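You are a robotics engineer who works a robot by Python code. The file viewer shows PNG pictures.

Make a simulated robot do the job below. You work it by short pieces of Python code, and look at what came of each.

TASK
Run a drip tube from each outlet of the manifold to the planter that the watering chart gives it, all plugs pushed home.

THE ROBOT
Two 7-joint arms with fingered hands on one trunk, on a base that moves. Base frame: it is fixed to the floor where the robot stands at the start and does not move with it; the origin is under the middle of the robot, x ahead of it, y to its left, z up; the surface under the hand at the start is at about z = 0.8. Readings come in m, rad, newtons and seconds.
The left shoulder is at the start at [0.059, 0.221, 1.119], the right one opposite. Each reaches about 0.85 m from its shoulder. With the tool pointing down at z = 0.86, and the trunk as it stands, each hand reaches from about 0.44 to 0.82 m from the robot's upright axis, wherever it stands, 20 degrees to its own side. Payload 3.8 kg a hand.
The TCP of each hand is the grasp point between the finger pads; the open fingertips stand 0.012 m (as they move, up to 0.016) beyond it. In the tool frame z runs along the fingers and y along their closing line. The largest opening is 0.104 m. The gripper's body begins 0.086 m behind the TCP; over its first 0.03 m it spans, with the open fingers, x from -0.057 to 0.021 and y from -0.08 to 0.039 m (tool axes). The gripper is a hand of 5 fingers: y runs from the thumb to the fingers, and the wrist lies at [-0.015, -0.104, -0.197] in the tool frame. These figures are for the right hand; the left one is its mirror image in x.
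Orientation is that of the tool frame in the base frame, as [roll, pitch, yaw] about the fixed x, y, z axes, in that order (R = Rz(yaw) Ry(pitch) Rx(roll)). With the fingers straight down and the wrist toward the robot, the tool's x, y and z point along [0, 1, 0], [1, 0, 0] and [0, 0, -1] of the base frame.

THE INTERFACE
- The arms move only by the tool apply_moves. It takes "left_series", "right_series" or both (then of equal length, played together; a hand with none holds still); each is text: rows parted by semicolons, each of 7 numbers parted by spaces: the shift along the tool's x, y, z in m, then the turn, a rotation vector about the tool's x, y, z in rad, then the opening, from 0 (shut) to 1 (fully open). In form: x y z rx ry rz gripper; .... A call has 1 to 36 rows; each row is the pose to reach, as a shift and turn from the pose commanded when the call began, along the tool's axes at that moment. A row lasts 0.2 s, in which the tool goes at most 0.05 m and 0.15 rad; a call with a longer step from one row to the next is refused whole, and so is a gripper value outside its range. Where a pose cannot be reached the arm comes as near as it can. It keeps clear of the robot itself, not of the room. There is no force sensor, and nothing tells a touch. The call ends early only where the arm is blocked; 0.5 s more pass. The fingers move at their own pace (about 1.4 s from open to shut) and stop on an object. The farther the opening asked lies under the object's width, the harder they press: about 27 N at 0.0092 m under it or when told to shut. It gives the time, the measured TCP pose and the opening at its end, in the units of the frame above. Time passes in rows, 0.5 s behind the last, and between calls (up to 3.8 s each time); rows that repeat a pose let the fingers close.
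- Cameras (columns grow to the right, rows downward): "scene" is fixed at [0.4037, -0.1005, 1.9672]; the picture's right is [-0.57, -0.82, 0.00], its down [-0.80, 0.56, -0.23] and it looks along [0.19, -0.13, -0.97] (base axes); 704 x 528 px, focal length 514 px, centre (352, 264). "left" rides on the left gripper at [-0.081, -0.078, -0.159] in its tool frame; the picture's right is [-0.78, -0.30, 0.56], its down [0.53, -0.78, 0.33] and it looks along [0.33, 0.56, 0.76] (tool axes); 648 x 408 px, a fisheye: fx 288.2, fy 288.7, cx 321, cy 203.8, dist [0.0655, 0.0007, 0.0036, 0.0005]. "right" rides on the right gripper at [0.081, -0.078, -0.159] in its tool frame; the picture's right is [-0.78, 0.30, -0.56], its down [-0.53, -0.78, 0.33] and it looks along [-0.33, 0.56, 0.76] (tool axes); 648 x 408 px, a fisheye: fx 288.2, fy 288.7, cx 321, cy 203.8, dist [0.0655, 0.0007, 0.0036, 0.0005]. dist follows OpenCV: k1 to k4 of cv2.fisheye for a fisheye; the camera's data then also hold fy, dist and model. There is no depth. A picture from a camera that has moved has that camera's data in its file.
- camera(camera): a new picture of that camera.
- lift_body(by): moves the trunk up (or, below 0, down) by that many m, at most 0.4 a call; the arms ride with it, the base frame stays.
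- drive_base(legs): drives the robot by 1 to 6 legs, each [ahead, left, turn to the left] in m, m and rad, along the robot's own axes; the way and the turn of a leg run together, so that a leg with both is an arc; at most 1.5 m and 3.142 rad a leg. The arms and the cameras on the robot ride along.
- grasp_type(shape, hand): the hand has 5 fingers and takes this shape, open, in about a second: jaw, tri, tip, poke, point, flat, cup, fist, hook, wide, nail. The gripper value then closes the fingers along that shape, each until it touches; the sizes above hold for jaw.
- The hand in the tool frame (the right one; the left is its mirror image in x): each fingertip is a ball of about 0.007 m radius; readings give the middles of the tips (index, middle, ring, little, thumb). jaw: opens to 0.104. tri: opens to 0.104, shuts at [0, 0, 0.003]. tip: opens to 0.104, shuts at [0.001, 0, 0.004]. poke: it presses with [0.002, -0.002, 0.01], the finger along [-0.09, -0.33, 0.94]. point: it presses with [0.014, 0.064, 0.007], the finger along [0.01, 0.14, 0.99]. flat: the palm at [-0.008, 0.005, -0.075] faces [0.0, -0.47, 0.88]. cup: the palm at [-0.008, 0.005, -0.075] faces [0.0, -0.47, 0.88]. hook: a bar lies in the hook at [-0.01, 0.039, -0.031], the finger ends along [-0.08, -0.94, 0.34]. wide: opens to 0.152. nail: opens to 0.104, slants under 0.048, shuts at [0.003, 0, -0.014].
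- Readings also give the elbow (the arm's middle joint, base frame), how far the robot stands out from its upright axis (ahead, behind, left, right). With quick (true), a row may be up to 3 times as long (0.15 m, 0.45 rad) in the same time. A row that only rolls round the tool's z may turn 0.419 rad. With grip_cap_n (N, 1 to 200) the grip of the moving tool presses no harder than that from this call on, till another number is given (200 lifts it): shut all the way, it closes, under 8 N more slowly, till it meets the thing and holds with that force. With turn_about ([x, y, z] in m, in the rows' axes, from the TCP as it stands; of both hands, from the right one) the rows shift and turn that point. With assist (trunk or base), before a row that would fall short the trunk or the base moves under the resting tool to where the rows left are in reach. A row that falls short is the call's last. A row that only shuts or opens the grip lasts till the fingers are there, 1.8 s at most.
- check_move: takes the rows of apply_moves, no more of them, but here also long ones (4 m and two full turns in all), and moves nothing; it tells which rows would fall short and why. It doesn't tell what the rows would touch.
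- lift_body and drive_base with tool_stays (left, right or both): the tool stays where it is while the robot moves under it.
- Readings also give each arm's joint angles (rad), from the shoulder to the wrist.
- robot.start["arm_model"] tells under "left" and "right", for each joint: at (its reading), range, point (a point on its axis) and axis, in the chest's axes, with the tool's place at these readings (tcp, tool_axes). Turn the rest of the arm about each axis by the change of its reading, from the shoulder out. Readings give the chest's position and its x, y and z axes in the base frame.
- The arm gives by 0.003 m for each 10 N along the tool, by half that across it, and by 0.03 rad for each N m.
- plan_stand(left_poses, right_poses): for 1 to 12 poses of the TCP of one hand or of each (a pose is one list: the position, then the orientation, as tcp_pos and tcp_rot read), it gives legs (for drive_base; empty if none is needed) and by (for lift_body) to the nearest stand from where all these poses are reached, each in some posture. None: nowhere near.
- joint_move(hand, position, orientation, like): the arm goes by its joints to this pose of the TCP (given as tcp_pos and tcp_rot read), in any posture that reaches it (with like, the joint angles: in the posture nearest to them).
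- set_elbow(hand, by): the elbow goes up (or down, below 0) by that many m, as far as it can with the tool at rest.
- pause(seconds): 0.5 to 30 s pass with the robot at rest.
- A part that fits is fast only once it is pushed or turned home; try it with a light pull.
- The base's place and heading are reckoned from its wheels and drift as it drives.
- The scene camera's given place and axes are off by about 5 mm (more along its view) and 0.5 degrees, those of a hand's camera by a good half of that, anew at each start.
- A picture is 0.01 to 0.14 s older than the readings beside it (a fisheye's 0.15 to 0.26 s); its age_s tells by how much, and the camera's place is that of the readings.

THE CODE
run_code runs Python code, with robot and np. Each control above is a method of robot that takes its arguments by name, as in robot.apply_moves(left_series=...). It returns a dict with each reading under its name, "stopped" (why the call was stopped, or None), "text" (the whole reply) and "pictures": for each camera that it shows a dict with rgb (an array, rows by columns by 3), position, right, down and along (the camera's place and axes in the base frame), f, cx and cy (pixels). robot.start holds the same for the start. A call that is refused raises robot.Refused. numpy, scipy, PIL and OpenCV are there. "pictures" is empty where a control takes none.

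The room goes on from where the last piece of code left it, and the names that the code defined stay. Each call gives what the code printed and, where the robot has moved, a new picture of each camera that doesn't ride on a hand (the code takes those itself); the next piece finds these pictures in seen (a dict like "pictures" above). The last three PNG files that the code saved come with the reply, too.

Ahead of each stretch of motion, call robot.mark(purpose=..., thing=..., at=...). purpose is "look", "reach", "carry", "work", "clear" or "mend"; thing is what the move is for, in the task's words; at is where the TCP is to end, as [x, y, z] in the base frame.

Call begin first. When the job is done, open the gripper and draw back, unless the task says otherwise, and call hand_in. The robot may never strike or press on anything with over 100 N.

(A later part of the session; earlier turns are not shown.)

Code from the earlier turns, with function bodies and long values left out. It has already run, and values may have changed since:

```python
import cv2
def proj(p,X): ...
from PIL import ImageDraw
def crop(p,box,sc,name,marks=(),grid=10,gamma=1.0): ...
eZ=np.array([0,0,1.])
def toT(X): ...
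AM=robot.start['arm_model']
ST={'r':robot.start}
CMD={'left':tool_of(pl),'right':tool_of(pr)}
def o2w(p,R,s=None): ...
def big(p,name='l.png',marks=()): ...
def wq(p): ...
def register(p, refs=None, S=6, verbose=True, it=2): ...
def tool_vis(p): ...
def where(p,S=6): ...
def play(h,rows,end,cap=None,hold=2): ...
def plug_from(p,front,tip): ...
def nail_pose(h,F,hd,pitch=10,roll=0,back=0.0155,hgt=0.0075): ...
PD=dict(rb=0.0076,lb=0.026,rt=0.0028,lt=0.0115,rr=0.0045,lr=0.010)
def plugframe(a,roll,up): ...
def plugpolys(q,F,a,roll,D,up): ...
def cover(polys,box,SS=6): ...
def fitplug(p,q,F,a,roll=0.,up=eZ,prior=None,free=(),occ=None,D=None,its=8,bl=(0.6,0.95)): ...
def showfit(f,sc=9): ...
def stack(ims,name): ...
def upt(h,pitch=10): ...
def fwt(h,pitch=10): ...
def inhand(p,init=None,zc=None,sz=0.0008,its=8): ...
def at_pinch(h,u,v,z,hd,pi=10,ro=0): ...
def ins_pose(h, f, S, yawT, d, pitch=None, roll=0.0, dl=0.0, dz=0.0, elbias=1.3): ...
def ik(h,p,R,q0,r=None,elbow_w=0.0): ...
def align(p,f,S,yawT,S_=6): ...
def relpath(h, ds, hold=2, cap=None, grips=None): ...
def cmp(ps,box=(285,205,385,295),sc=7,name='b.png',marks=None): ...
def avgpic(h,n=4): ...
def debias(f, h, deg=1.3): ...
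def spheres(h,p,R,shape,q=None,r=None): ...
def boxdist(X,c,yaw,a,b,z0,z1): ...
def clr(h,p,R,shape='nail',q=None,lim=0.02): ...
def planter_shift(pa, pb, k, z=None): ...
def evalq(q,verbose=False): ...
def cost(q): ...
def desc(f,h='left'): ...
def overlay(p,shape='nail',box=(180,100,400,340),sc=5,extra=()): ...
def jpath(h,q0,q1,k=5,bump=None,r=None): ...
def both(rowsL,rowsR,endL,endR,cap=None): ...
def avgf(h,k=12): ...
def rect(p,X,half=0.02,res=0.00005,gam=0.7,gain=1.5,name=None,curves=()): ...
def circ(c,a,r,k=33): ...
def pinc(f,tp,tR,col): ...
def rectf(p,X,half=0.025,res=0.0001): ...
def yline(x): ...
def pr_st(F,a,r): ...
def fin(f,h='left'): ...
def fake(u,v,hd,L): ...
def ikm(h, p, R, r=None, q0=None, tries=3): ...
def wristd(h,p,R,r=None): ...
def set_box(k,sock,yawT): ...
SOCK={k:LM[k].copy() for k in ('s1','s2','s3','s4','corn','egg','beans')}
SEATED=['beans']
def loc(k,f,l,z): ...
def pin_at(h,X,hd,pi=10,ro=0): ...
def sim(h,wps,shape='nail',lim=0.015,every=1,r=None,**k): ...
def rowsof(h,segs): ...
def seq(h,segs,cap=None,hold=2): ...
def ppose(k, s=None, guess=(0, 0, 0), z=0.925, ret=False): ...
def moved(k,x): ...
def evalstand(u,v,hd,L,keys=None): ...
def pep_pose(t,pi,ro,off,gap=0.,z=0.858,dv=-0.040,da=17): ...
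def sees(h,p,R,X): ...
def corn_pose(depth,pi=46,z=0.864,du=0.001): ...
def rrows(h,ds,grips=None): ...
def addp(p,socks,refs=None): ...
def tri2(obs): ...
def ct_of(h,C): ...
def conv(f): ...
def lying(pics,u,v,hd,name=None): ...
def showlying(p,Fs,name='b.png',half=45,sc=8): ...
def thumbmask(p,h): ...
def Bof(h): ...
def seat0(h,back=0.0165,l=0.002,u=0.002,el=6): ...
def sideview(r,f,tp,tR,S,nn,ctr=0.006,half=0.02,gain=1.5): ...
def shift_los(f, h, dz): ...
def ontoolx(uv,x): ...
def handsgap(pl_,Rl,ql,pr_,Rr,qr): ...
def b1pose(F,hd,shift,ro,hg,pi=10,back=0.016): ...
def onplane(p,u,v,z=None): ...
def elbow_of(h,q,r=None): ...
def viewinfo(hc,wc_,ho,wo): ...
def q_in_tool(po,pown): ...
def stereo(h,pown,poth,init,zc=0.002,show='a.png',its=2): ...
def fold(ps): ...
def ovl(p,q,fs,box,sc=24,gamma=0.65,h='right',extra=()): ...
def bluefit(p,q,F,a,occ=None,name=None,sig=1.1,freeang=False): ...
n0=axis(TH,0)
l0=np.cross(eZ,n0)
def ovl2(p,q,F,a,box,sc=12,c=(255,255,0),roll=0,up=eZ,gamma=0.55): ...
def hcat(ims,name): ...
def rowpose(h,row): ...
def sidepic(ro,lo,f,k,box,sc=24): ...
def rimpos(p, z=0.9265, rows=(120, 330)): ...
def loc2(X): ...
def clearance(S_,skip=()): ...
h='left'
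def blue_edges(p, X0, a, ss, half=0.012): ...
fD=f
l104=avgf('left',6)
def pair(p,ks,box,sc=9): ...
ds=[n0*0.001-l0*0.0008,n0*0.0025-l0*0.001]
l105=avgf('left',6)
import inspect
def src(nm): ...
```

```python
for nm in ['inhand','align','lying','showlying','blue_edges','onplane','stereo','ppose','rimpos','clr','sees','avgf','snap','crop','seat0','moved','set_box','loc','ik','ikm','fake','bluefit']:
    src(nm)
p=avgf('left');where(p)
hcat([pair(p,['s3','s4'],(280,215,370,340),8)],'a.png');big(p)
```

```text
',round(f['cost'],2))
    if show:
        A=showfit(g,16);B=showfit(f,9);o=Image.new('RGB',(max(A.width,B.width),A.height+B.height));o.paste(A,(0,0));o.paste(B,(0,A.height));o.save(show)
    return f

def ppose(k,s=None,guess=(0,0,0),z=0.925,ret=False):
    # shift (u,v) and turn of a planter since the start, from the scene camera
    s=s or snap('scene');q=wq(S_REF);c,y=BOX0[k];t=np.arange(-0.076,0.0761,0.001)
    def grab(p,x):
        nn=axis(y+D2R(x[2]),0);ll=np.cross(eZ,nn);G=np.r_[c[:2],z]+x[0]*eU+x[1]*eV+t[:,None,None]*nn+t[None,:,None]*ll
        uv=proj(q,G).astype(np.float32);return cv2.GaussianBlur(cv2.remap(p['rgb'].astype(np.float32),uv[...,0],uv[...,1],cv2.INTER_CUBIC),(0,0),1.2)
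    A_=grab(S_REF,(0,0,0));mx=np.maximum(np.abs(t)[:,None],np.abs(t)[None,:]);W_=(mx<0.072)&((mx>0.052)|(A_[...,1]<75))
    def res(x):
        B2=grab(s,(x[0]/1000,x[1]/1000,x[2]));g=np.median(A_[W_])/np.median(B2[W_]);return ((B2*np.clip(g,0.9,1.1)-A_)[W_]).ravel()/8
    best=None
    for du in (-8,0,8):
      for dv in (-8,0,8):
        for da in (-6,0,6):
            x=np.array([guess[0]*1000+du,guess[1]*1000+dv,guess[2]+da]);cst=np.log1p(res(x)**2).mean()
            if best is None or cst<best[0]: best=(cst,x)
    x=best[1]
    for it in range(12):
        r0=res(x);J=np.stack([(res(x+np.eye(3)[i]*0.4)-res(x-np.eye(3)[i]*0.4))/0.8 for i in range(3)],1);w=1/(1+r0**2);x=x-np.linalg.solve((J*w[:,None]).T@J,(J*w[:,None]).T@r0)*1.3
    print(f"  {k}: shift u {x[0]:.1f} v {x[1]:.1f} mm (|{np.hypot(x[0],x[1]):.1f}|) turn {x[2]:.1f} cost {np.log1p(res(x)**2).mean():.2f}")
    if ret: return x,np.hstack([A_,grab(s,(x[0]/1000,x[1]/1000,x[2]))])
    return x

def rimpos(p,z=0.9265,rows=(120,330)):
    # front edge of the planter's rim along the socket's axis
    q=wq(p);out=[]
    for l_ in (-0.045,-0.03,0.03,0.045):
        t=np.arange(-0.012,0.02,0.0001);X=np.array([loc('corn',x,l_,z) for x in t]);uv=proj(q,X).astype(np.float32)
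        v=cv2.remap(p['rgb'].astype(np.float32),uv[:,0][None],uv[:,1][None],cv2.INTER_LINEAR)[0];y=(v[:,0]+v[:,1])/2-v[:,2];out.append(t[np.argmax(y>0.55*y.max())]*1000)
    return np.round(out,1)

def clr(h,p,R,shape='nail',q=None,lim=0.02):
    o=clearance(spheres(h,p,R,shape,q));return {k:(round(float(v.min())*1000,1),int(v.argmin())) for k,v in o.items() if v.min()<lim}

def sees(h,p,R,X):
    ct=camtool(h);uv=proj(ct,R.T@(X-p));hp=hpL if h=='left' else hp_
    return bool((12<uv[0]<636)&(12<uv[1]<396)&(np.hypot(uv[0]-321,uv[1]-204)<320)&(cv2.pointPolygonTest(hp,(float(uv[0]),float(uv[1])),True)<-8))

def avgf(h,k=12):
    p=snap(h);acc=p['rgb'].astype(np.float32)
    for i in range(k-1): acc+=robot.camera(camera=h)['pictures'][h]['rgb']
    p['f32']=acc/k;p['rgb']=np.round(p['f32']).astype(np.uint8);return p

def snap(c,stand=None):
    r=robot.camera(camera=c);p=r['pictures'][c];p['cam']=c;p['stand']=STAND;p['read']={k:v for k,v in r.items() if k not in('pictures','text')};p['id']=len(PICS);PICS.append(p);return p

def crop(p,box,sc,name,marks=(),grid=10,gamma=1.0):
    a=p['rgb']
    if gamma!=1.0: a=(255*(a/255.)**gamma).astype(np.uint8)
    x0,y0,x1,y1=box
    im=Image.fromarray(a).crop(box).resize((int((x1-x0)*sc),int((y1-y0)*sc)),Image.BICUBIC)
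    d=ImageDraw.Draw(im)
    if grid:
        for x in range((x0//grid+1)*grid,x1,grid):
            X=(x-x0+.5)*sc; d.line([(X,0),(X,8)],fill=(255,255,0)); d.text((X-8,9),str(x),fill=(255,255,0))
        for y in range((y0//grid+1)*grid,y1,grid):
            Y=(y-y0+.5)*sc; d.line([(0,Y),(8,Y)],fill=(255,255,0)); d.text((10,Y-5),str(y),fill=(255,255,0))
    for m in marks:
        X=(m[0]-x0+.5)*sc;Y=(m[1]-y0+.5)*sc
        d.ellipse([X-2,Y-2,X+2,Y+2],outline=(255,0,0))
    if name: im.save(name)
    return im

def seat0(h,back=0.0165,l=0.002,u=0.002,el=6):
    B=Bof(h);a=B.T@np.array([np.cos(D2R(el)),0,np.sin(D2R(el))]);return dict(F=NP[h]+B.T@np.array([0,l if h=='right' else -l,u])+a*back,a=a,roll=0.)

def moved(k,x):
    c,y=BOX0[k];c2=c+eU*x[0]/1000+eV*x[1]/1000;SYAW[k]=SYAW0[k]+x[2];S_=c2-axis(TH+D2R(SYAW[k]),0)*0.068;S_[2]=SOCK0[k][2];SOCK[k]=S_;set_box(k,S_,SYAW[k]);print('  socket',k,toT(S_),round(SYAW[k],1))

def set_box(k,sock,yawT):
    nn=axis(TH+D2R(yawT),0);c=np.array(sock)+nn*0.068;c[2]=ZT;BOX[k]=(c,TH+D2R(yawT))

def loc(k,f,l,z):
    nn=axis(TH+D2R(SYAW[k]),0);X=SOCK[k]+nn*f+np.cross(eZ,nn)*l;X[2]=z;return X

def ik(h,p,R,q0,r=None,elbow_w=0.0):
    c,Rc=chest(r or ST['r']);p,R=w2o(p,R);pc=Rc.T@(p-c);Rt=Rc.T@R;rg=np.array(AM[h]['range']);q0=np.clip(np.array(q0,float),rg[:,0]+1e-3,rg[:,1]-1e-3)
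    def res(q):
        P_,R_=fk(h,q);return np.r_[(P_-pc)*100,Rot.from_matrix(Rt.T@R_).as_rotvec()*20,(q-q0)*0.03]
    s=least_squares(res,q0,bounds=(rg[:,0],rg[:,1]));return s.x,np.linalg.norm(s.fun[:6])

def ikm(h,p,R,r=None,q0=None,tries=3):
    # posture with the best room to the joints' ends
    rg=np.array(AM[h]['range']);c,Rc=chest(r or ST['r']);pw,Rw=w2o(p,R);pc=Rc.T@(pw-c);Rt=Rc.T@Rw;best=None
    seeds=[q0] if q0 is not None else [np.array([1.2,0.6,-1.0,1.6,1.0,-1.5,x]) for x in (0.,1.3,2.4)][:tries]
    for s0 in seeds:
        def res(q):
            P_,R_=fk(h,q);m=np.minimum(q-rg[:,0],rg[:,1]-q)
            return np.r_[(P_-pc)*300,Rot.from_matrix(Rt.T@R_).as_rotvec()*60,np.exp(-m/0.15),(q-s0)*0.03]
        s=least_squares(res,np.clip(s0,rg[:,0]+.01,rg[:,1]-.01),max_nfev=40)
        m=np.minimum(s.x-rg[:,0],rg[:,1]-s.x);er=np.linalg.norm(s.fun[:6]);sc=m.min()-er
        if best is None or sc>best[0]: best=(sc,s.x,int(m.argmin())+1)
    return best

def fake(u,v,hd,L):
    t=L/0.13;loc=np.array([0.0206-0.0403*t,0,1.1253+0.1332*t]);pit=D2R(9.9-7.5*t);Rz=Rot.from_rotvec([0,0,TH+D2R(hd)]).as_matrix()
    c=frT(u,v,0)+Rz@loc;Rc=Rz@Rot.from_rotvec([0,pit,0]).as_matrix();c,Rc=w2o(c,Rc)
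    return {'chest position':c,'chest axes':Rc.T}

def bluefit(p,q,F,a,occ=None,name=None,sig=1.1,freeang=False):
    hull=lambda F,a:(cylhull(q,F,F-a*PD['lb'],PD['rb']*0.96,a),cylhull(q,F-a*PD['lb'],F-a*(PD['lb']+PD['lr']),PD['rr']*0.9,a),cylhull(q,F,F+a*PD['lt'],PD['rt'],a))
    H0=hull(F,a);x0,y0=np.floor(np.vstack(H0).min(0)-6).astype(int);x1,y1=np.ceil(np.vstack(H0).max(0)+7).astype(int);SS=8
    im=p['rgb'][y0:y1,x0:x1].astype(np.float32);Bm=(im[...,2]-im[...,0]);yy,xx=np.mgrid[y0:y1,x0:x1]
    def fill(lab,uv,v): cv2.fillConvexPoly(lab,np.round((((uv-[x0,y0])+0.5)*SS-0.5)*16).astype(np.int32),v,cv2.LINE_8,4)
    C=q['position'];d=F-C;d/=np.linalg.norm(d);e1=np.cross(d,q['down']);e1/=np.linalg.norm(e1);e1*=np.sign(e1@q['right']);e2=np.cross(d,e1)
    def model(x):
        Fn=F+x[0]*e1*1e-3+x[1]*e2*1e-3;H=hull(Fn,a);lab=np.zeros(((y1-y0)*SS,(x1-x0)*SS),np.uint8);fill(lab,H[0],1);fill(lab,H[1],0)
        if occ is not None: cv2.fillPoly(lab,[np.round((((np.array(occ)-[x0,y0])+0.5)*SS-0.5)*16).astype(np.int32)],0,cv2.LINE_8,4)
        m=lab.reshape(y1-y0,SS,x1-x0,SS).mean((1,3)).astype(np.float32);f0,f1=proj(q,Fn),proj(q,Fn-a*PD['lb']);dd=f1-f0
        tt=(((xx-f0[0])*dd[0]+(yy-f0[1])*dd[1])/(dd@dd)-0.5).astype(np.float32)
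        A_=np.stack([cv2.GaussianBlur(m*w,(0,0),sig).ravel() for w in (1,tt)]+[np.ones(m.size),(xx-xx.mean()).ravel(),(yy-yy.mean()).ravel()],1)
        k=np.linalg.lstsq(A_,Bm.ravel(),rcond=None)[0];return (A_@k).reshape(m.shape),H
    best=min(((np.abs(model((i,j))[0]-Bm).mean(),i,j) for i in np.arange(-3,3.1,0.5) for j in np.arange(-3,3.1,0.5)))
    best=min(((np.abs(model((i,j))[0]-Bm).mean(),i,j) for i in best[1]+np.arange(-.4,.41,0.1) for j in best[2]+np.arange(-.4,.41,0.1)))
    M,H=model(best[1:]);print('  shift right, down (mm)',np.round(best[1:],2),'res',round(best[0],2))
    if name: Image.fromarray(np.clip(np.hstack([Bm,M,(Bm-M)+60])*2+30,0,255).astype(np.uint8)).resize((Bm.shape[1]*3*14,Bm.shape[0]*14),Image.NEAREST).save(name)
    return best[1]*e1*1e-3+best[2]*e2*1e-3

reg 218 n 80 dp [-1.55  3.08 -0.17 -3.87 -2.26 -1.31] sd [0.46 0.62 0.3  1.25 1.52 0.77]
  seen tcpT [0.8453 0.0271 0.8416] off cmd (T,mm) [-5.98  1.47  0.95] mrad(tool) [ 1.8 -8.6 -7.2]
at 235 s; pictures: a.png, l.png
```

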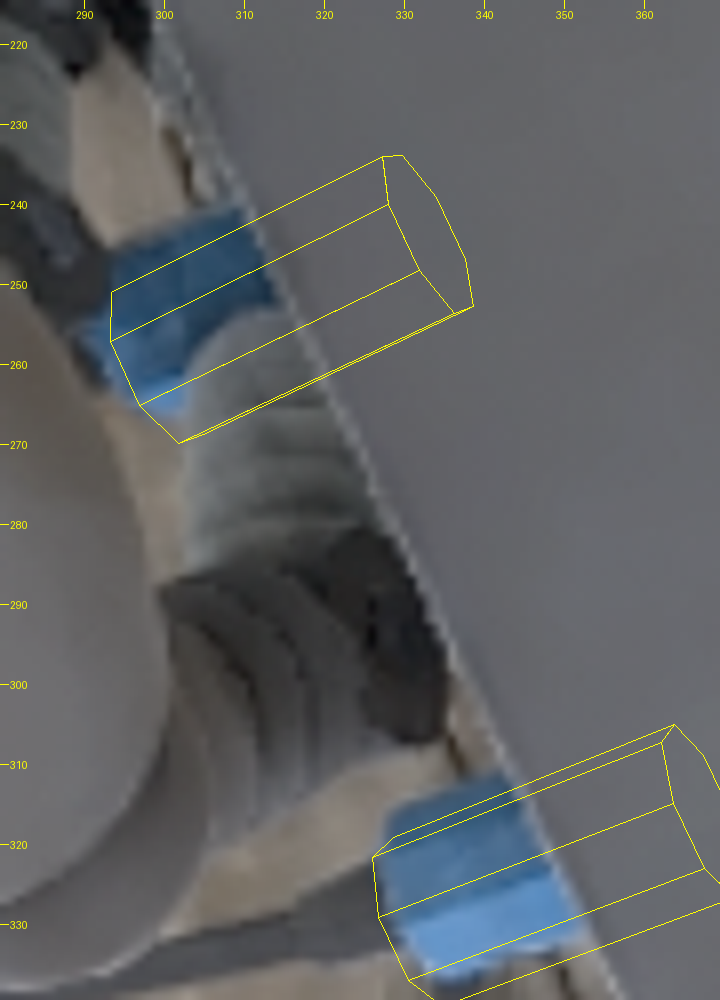

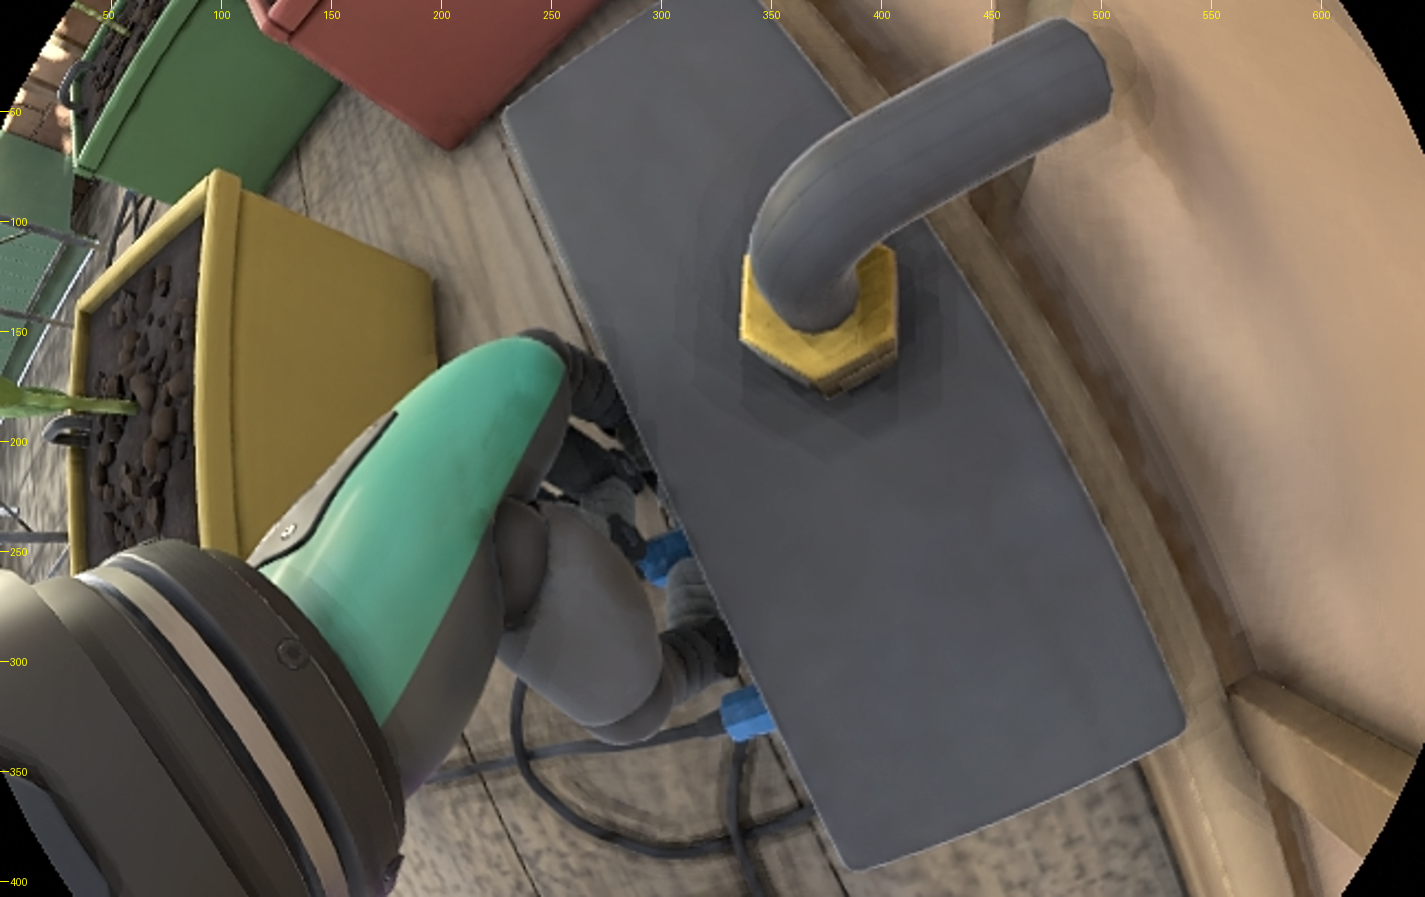

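```python
pA=p
robot.mark(purpose='work',thing='press the plug home in outlet 3',at=list(map(float,CMD['left'][0]+n0*0.0015)))
p=relpath('left',[n0*0.0015],hold=2)
p=avgf('left');where(p);pB=p
hcat([pair(pA,['s3','s4'],(280,225,360,340),8),pair(pB,['s3','s4'],(280,225,360,340),8)],'a.png')
```

```text
pic 219 rows 3 t 235.4 stopped None gap 0.0085 tips [-0.0044, 0.0098, -0.0143] [0.001, -0.0124, -0.0165] []
  q [1.438, 0.792, -1.478, 0.946, 1.19, -1.431, 2.114] elbowT [0.5078 0.0979 1.119 ]
reg 220 n 69 dp [ 0.05  2.61 -1.05 -3.21 -1.05 -0.59] sd [0.46 0.61 0.3  1.24 1.5  0.79]
  seen tcpT [0.8477 0.0267 0.842 ] off cmd (T,mm) [-5.11  1.13  1.32] mrad(tool) [ 2.1 -9.7 -6.1]
at 235 s; pictures: scene, a.png
```

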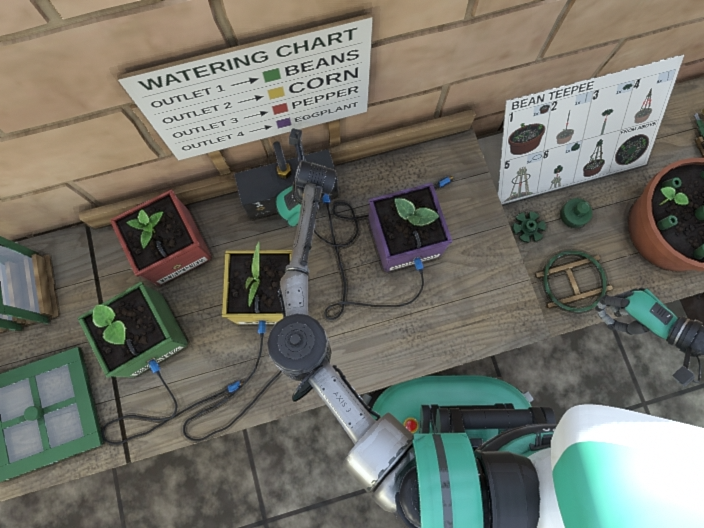

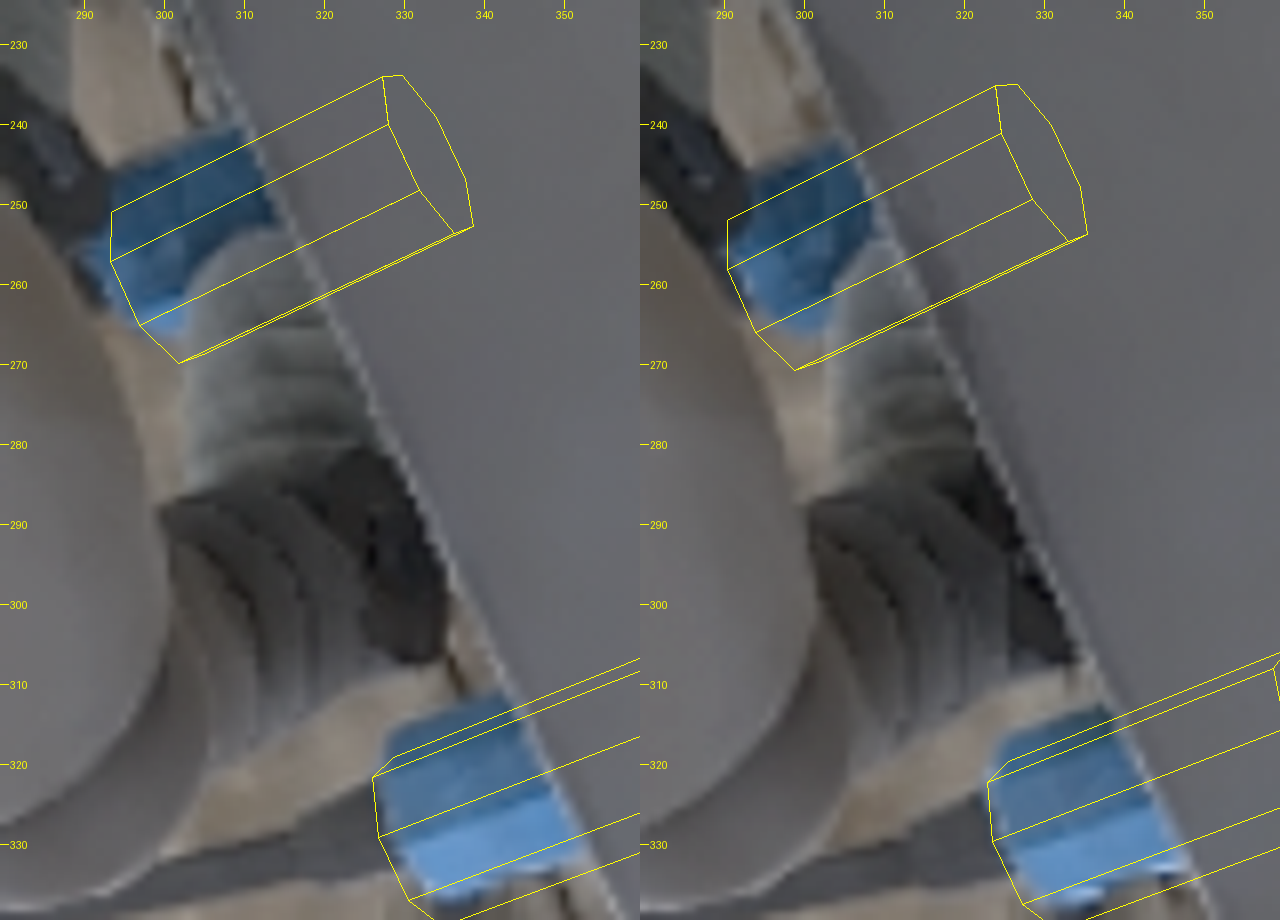

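```python
p=avgf('left');where(p);pB=p
print(robot.camera(camera='left')['text'][:300])
hcat([pair(pA,['s3','s4'],(280,225,360,340),8),pair(pB,['s3','s4'],(280,225,360,340),8)],'a.png')
print(PD)
print(desc(fD,'left'))
tp,tR=tool_vis(p);print('F by hand fit', (tp+tR@fD['F']-SOCK['s3'])@n0*1000)
```

```text
reg 221 n 69 dp [ 0.06  2.61 -1.04 -3.21 -1.06 -0.61] sd [0.46 0.61 0.31 1.24 1.51 0.79]
  seen tcpT [0.8477 0.0267 0.842 ] off cmd (T,mm) [-5.11  1.13  1.31] mrad(tool) [ 2.1 -9.7 -6.1]
taken
{'rb': 0.007205844913290618, 'lb': 0.0255, 'rt': 0.002637097555805425, 'lt': 0.011541086200923291, 'rr': 0.0045, 'lr': 0.01}
id 210 axis(l,u) [-1.6  1.4] back 15.4 yaw 0.9 el 1.4 roll 1 tip [26.9 -1.1  2.1] tipsmid [ 0.7 -1.3  1. ] idx [ 1.2  9.9 -0.1] th [  0.2 -12.5   2.1] sd [0.13 0.33 0.18 0.33 0.2  0.14]
F by hand fit 6.25945233186436
at 235 s; pictures: a.png
```

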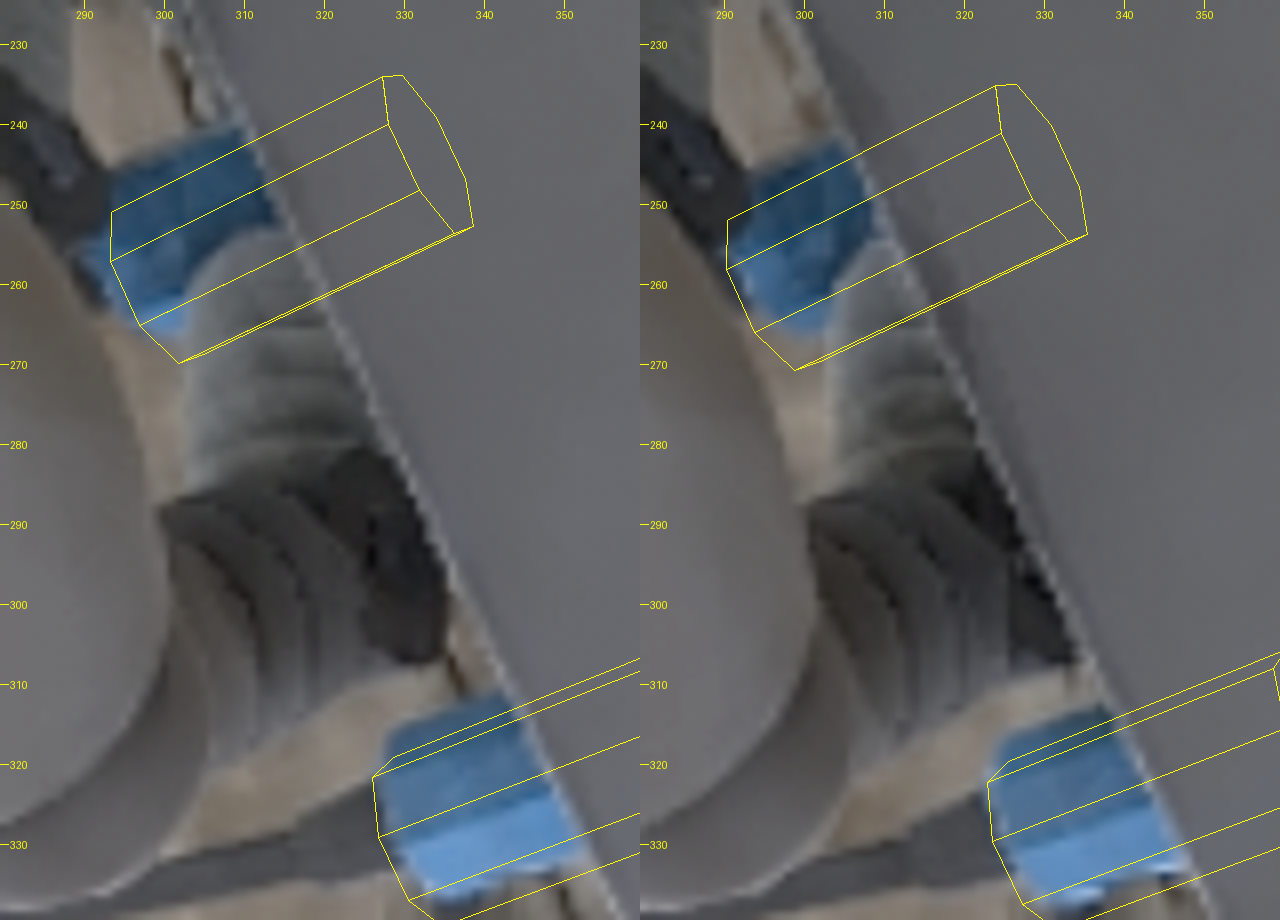

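```python
def rearpos(p,k,n,dl=0.,w=(-0.002,0,0.002)):
    # where the blue ends, along the axis from the socket's mouth (mm)
    q=wq(p);l=np.cross(eZ,n);t=np.arange(-0.034,-0.018,0.00005);o=[]
    for x in w:
        uv=proj(q,SOCK[k]+l*(dl+x)+t[:,None]*n).astype(np.float32);v=cv2.remap(p['rgb'].astype(np.float32),uv[:,0][None],uv[:,1][None],cv2.INTER_CUBIC)[0]
        b=np.log((v[:,2]+8)/(v[:,0]+8));lo=np.median(b[:30]);hi=np.percentile(b,85);o.append(t[np.argmax(b>(lo+hi)/2)]*1000)
    return np.round(o,1)
for P_ in (pA,pB): print(rearpos(P_,'s3',n0,0.003),rearpos(P_,'s4',n0,0.002))
robot.mark(purpose='work',thing='press the plug home in outlet 3',at=list(map(float,CMD['left'][0]+n0*0.0015)))
p=relpath('left',[n0*0.0015],hold=2)
p=avgf('left');where(p);pC=p
print(rearpos(pC,'s3',n0,0.003),rearpos(pC,'s4',n0,0.002))
hcat([pair(pB,['s3','s4'],(280,225,360,340),8),pair(pC,['s3','s4'],(280,225,360,340),8)],'a.png')
```

```text
[-30.6 -30.7 -30.3] [-27.4 -27.  -27.1]
[-28.2 -28.5 -27.8] [-28.1 -27.5 -27.6]
pic 222 rows 3 t 236.1 stopped None gap 0.0086 tips [-0.0044, 0.0098, -0.0143] [0.001, -0.0124, -0.0165] []
  q [1.438, 0.787, -1.478, 0.937, 1.19, -1.431, 2.11] elbowT [0.5075 0.1003 1.1193]
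reg 223 n 68 dp [-0.76  2.04  0.01 -2.9  -0.36  0.49] sd [0.44 0.59 0.29 1.22 1.44 0.77]
  seen tcpT [0.848  0.0264 0.8417] off cmd (T,mm) [-6.33  0.75  1.03] mrad(tool) [ 0.3 -8.1 -6. ]
[-28.4 -28.4 -27.8] [-28.  -28.  -27.1]
at 236 s; pictures: scene, a.png
```

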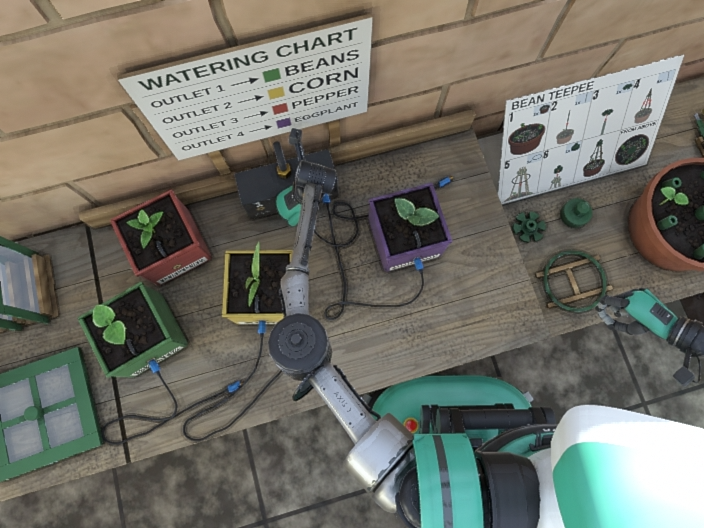

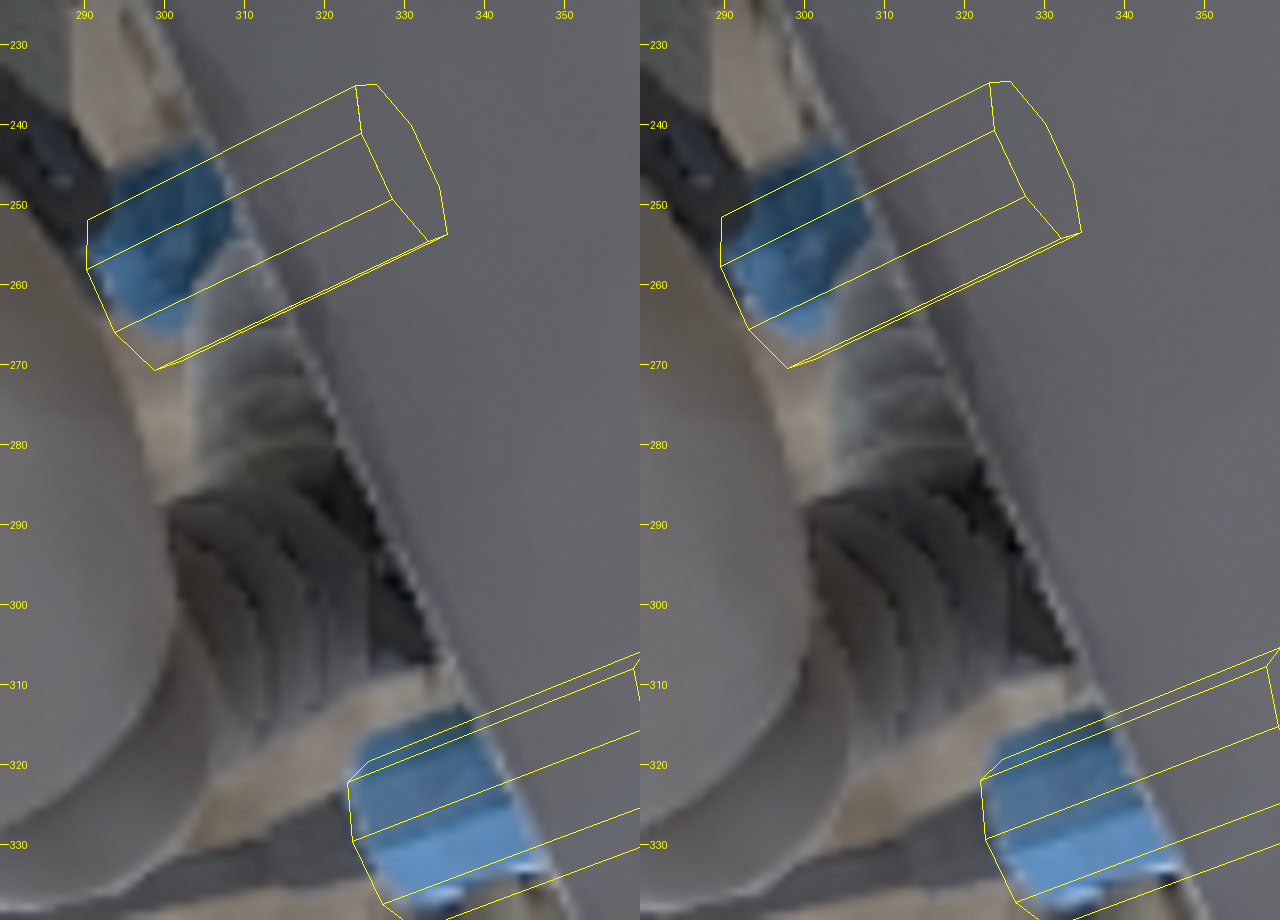

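```python
robot.mark(purpose='work',thing='light pull on the plug in outlet 3',at=list(map(float,CMD['left'][0]-n0*0.012)))
p=relpath('left',[-n0*0.006,-n0*0.012],hold=2)
p=avgf('left');where(p);pD=p
print(rearpos(pD,'s3',n0,0.003),rearpos(pD,'s4',n0,0.002))
hcat([pair(pC,['s3','s4'],(280,225,360,340),8),pair(pD,['s3','s4'],(280,225,360,340),8)],'a.png')
```

```text
pic 224 rows 4 t 237.1 stopped None gap 0.0086 tips [-0.0039, 0.0094, -0.0156] [-0.0016, -0.0119, -0.0161] []
  q [1.435, 0.82, -1.473, 1.0, 1.185, -1.438, 2.131] elbowT [0.5042 0.1082 1.1206]
reg 225 n 87 dp [-0.9   2.91 -0.04 -1.94 -0.26 -0.86] sd [0.43 0.56 0.28 1.13 1.41 0.73]
  seen tcpT [0.8449 0.025  0.8419] off cmd (T,mm) [ 2.6  -0.61  1.29] mrad(tool) [ 2.9 -8.6 -0.7]
[-28.1 -27.6 -27.4] [-27.5 -27.9 -27.8]
at 237 s; pictures: scene, a.png
```

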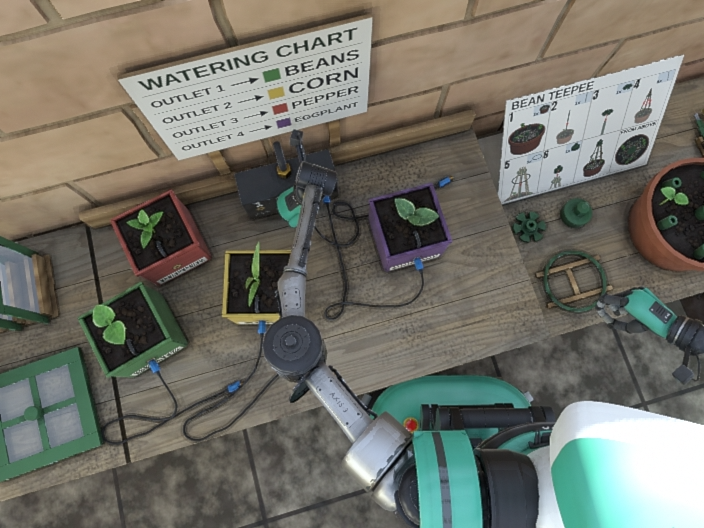

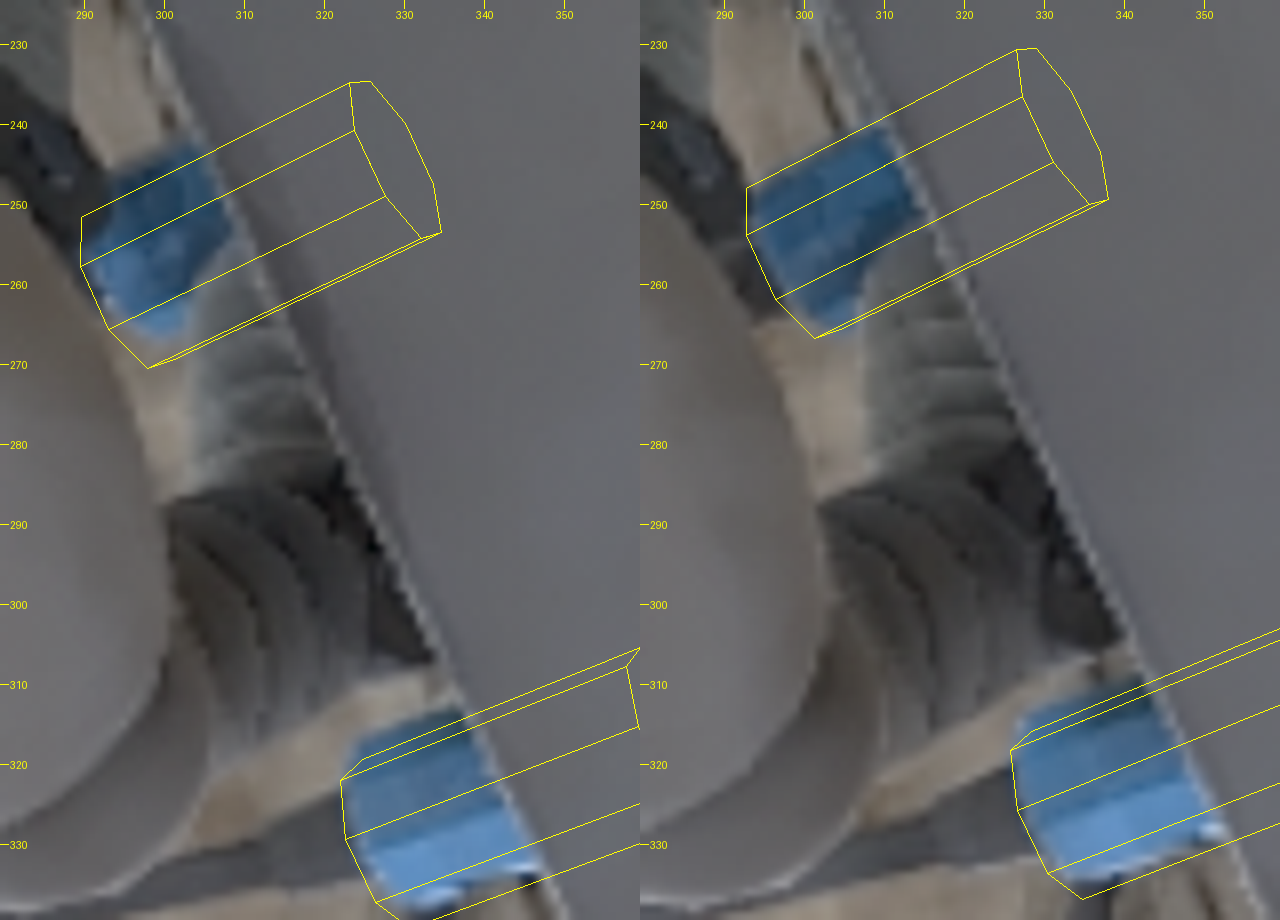

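```python
SEATED.append('s3')
s=avgf('scene');r_=avgf('right');register(r_,S=6)
X=onplane(s,446,183);print(toT(X))
uv=proj(wq(r_),X);print(uv)
hcat([crop(s,(300,150,480,330),5,None,grid=20),crop(r_,(int(uv[0])-90,max(0,int(uv[1])-90),int(uv[0])+90,max(0,int(uv[1])-90)+180),5,None,grid=20)],'a.png')
big(r_,'r.png')
```

```text
reg 227 n 444 dp [ 1.12  1.24 -2.28 -1.25  1.34 -1.33] sd [0.2  0.22 0.23 0.58 0.5  0.23]
[ 0.818  -0.3118  0.8082]
[320.317  121.9756]
at 237 s; pictures: a.png, r.png
```

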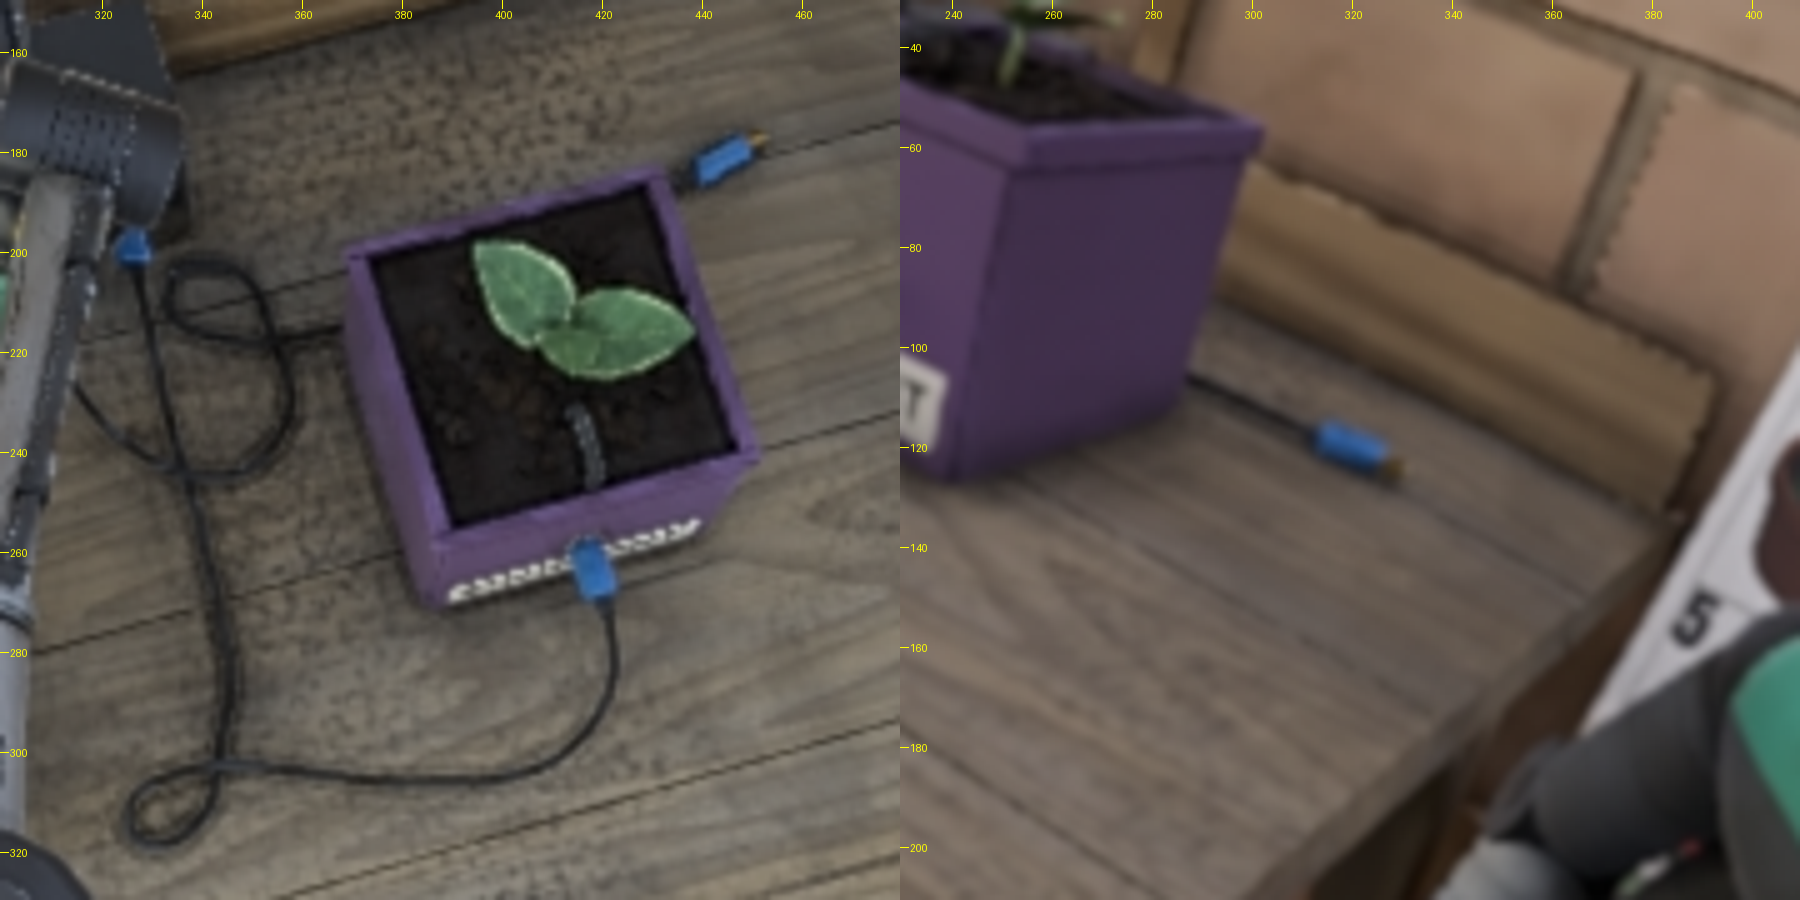

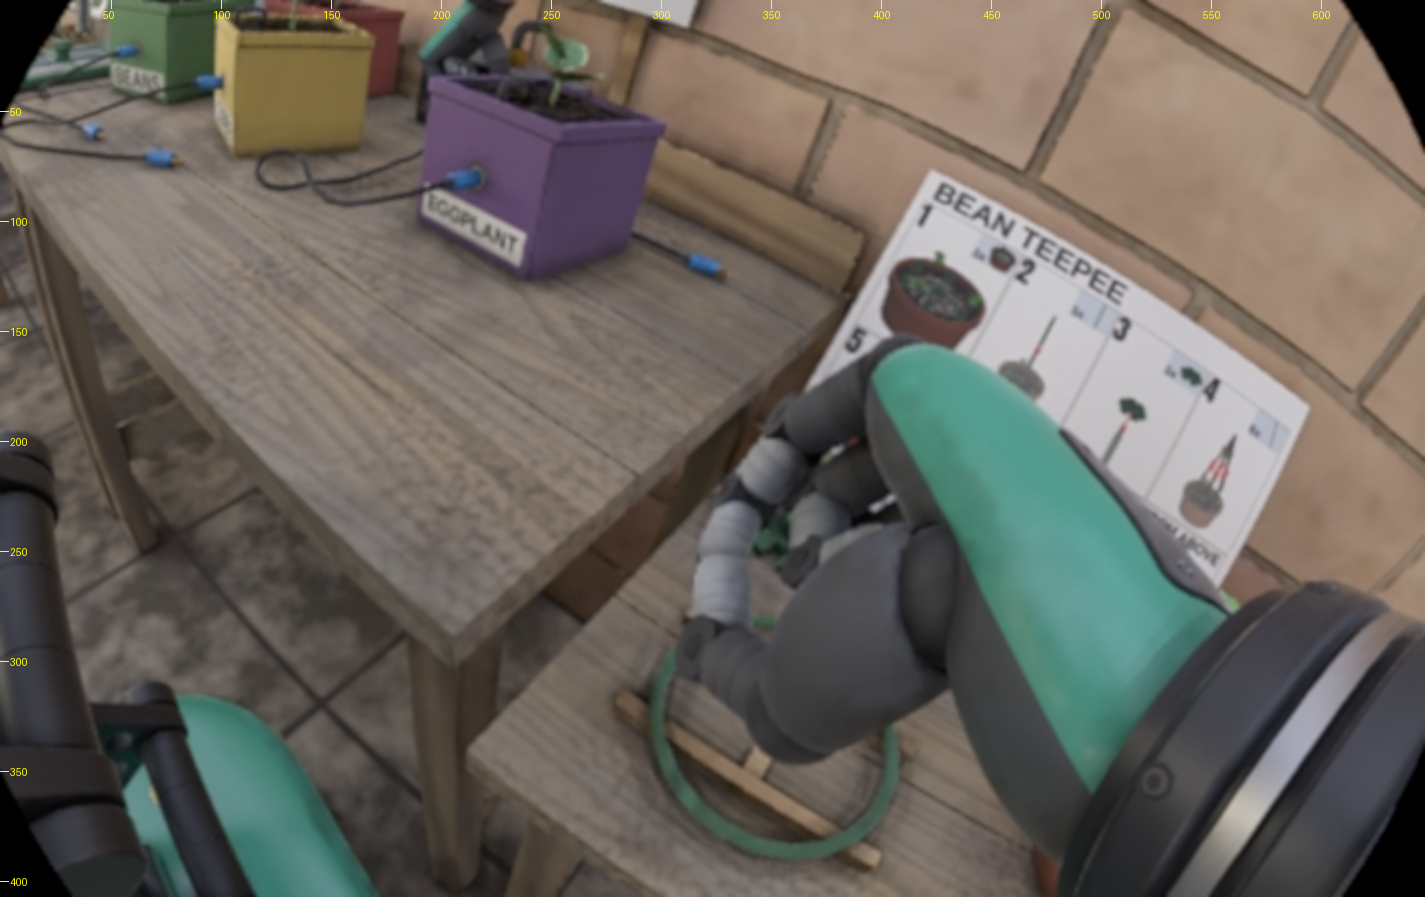

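```python
FD1,hD1=lying([s,r_],0.822,-0.324,-78,'D1')
hcat([showlying(s,[(FD1,hD1)],None,20,16),showlying(r_,[(FD1,hD1)],None,20,16)],'a.png')
h='left'
q=np.array(ST['r']['left_joint angles'])
for pi,ro in [(10,0),(10,-5),(10,-10),(10,5)]:
  for hg in (0.024,0.0058):
    P_,R_=nail_pose(h,FD1,hD1,pi,ro,0.016,hg);q1,er=ik(h,P_,R_,q)
    print(pi,ro,hg,np.round(q1,2),round(er,2),clr(h,P_,R_,'nail',q1,0.03))
print(np.array(AM['left']['range']))
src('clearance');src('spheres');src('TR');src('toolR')
```

```text
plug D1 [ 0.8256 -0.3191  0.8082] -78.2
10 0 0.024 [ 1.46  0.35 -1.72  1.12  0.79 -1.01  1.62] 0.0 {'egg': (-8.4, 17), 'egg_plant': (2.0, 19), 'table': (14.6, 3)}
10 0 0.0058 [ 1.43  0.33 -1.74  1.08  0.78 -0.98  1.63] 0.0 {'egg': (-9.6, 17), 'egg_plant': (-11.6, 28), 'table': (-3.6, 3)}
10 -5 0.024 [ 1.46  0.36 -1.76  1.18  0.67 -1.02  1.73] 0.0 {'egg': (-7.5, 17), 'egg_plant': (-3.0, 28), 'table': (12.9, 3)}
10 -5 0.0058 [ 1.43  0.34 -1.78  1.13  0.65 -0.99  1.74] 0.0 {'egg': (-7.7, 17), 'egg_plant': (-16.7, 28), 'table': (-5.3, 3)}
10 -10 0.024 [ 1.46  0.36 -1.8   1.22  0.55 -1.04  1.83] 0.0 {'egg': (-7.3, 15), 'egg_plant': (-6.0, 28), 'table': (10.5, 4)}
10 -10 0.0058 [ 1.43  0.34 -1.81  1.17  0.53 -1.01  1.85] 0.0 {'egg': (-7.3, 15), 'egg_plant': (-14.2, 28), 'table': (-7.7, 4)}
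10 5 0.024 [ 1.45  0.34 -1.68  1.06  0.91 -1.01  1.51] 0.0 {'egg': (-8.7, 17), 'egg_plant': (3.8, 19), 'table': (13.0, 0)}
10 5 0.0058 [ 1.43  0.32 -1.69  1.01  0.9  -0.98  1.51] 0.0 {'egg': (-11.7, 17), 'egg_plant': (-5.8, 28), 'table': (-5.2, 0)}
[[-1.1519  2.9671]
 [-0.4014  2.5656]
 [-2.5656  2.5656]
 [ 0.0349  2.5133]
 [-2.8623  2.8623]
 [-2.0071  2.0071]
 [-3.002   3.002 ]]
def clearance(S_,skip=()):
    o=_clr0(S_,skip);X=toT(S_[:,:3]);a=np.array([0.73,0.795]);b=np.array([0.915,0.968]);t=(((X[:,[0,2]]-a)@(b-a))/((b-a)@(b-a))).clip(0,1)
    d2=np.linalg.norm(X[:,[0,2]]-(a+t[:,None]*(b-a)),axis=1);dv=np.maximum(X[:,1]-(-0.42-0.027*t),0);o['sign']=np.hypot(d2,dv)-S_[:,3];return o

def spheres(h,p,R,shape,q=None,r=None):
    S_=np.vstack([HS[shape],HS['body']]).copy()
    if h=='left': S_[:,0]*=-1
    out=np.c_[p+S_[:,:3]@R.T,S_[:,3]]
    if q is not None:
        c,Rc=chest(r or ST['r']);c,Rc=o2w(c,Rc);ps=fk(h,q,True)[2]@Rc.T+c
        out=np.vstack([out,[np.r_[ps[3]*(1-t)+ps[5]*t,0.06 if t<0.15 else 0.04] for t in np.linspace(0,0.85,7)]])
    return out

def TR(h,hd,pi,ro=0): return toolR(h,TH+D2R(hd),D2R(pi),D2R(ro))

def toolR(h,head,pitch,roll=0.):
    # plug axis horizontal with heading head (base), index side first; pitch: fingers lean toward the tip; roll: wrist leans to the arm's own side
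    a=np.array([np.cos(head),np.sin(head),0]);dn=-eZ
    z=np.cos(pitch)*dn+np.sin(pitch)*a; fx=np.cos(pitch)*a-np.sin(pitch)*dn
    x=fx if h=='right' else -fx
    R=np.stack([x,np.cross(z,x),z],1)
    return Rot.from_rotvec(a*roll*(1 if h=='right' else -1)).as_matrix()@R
at 237 s; pictures: a.png
```

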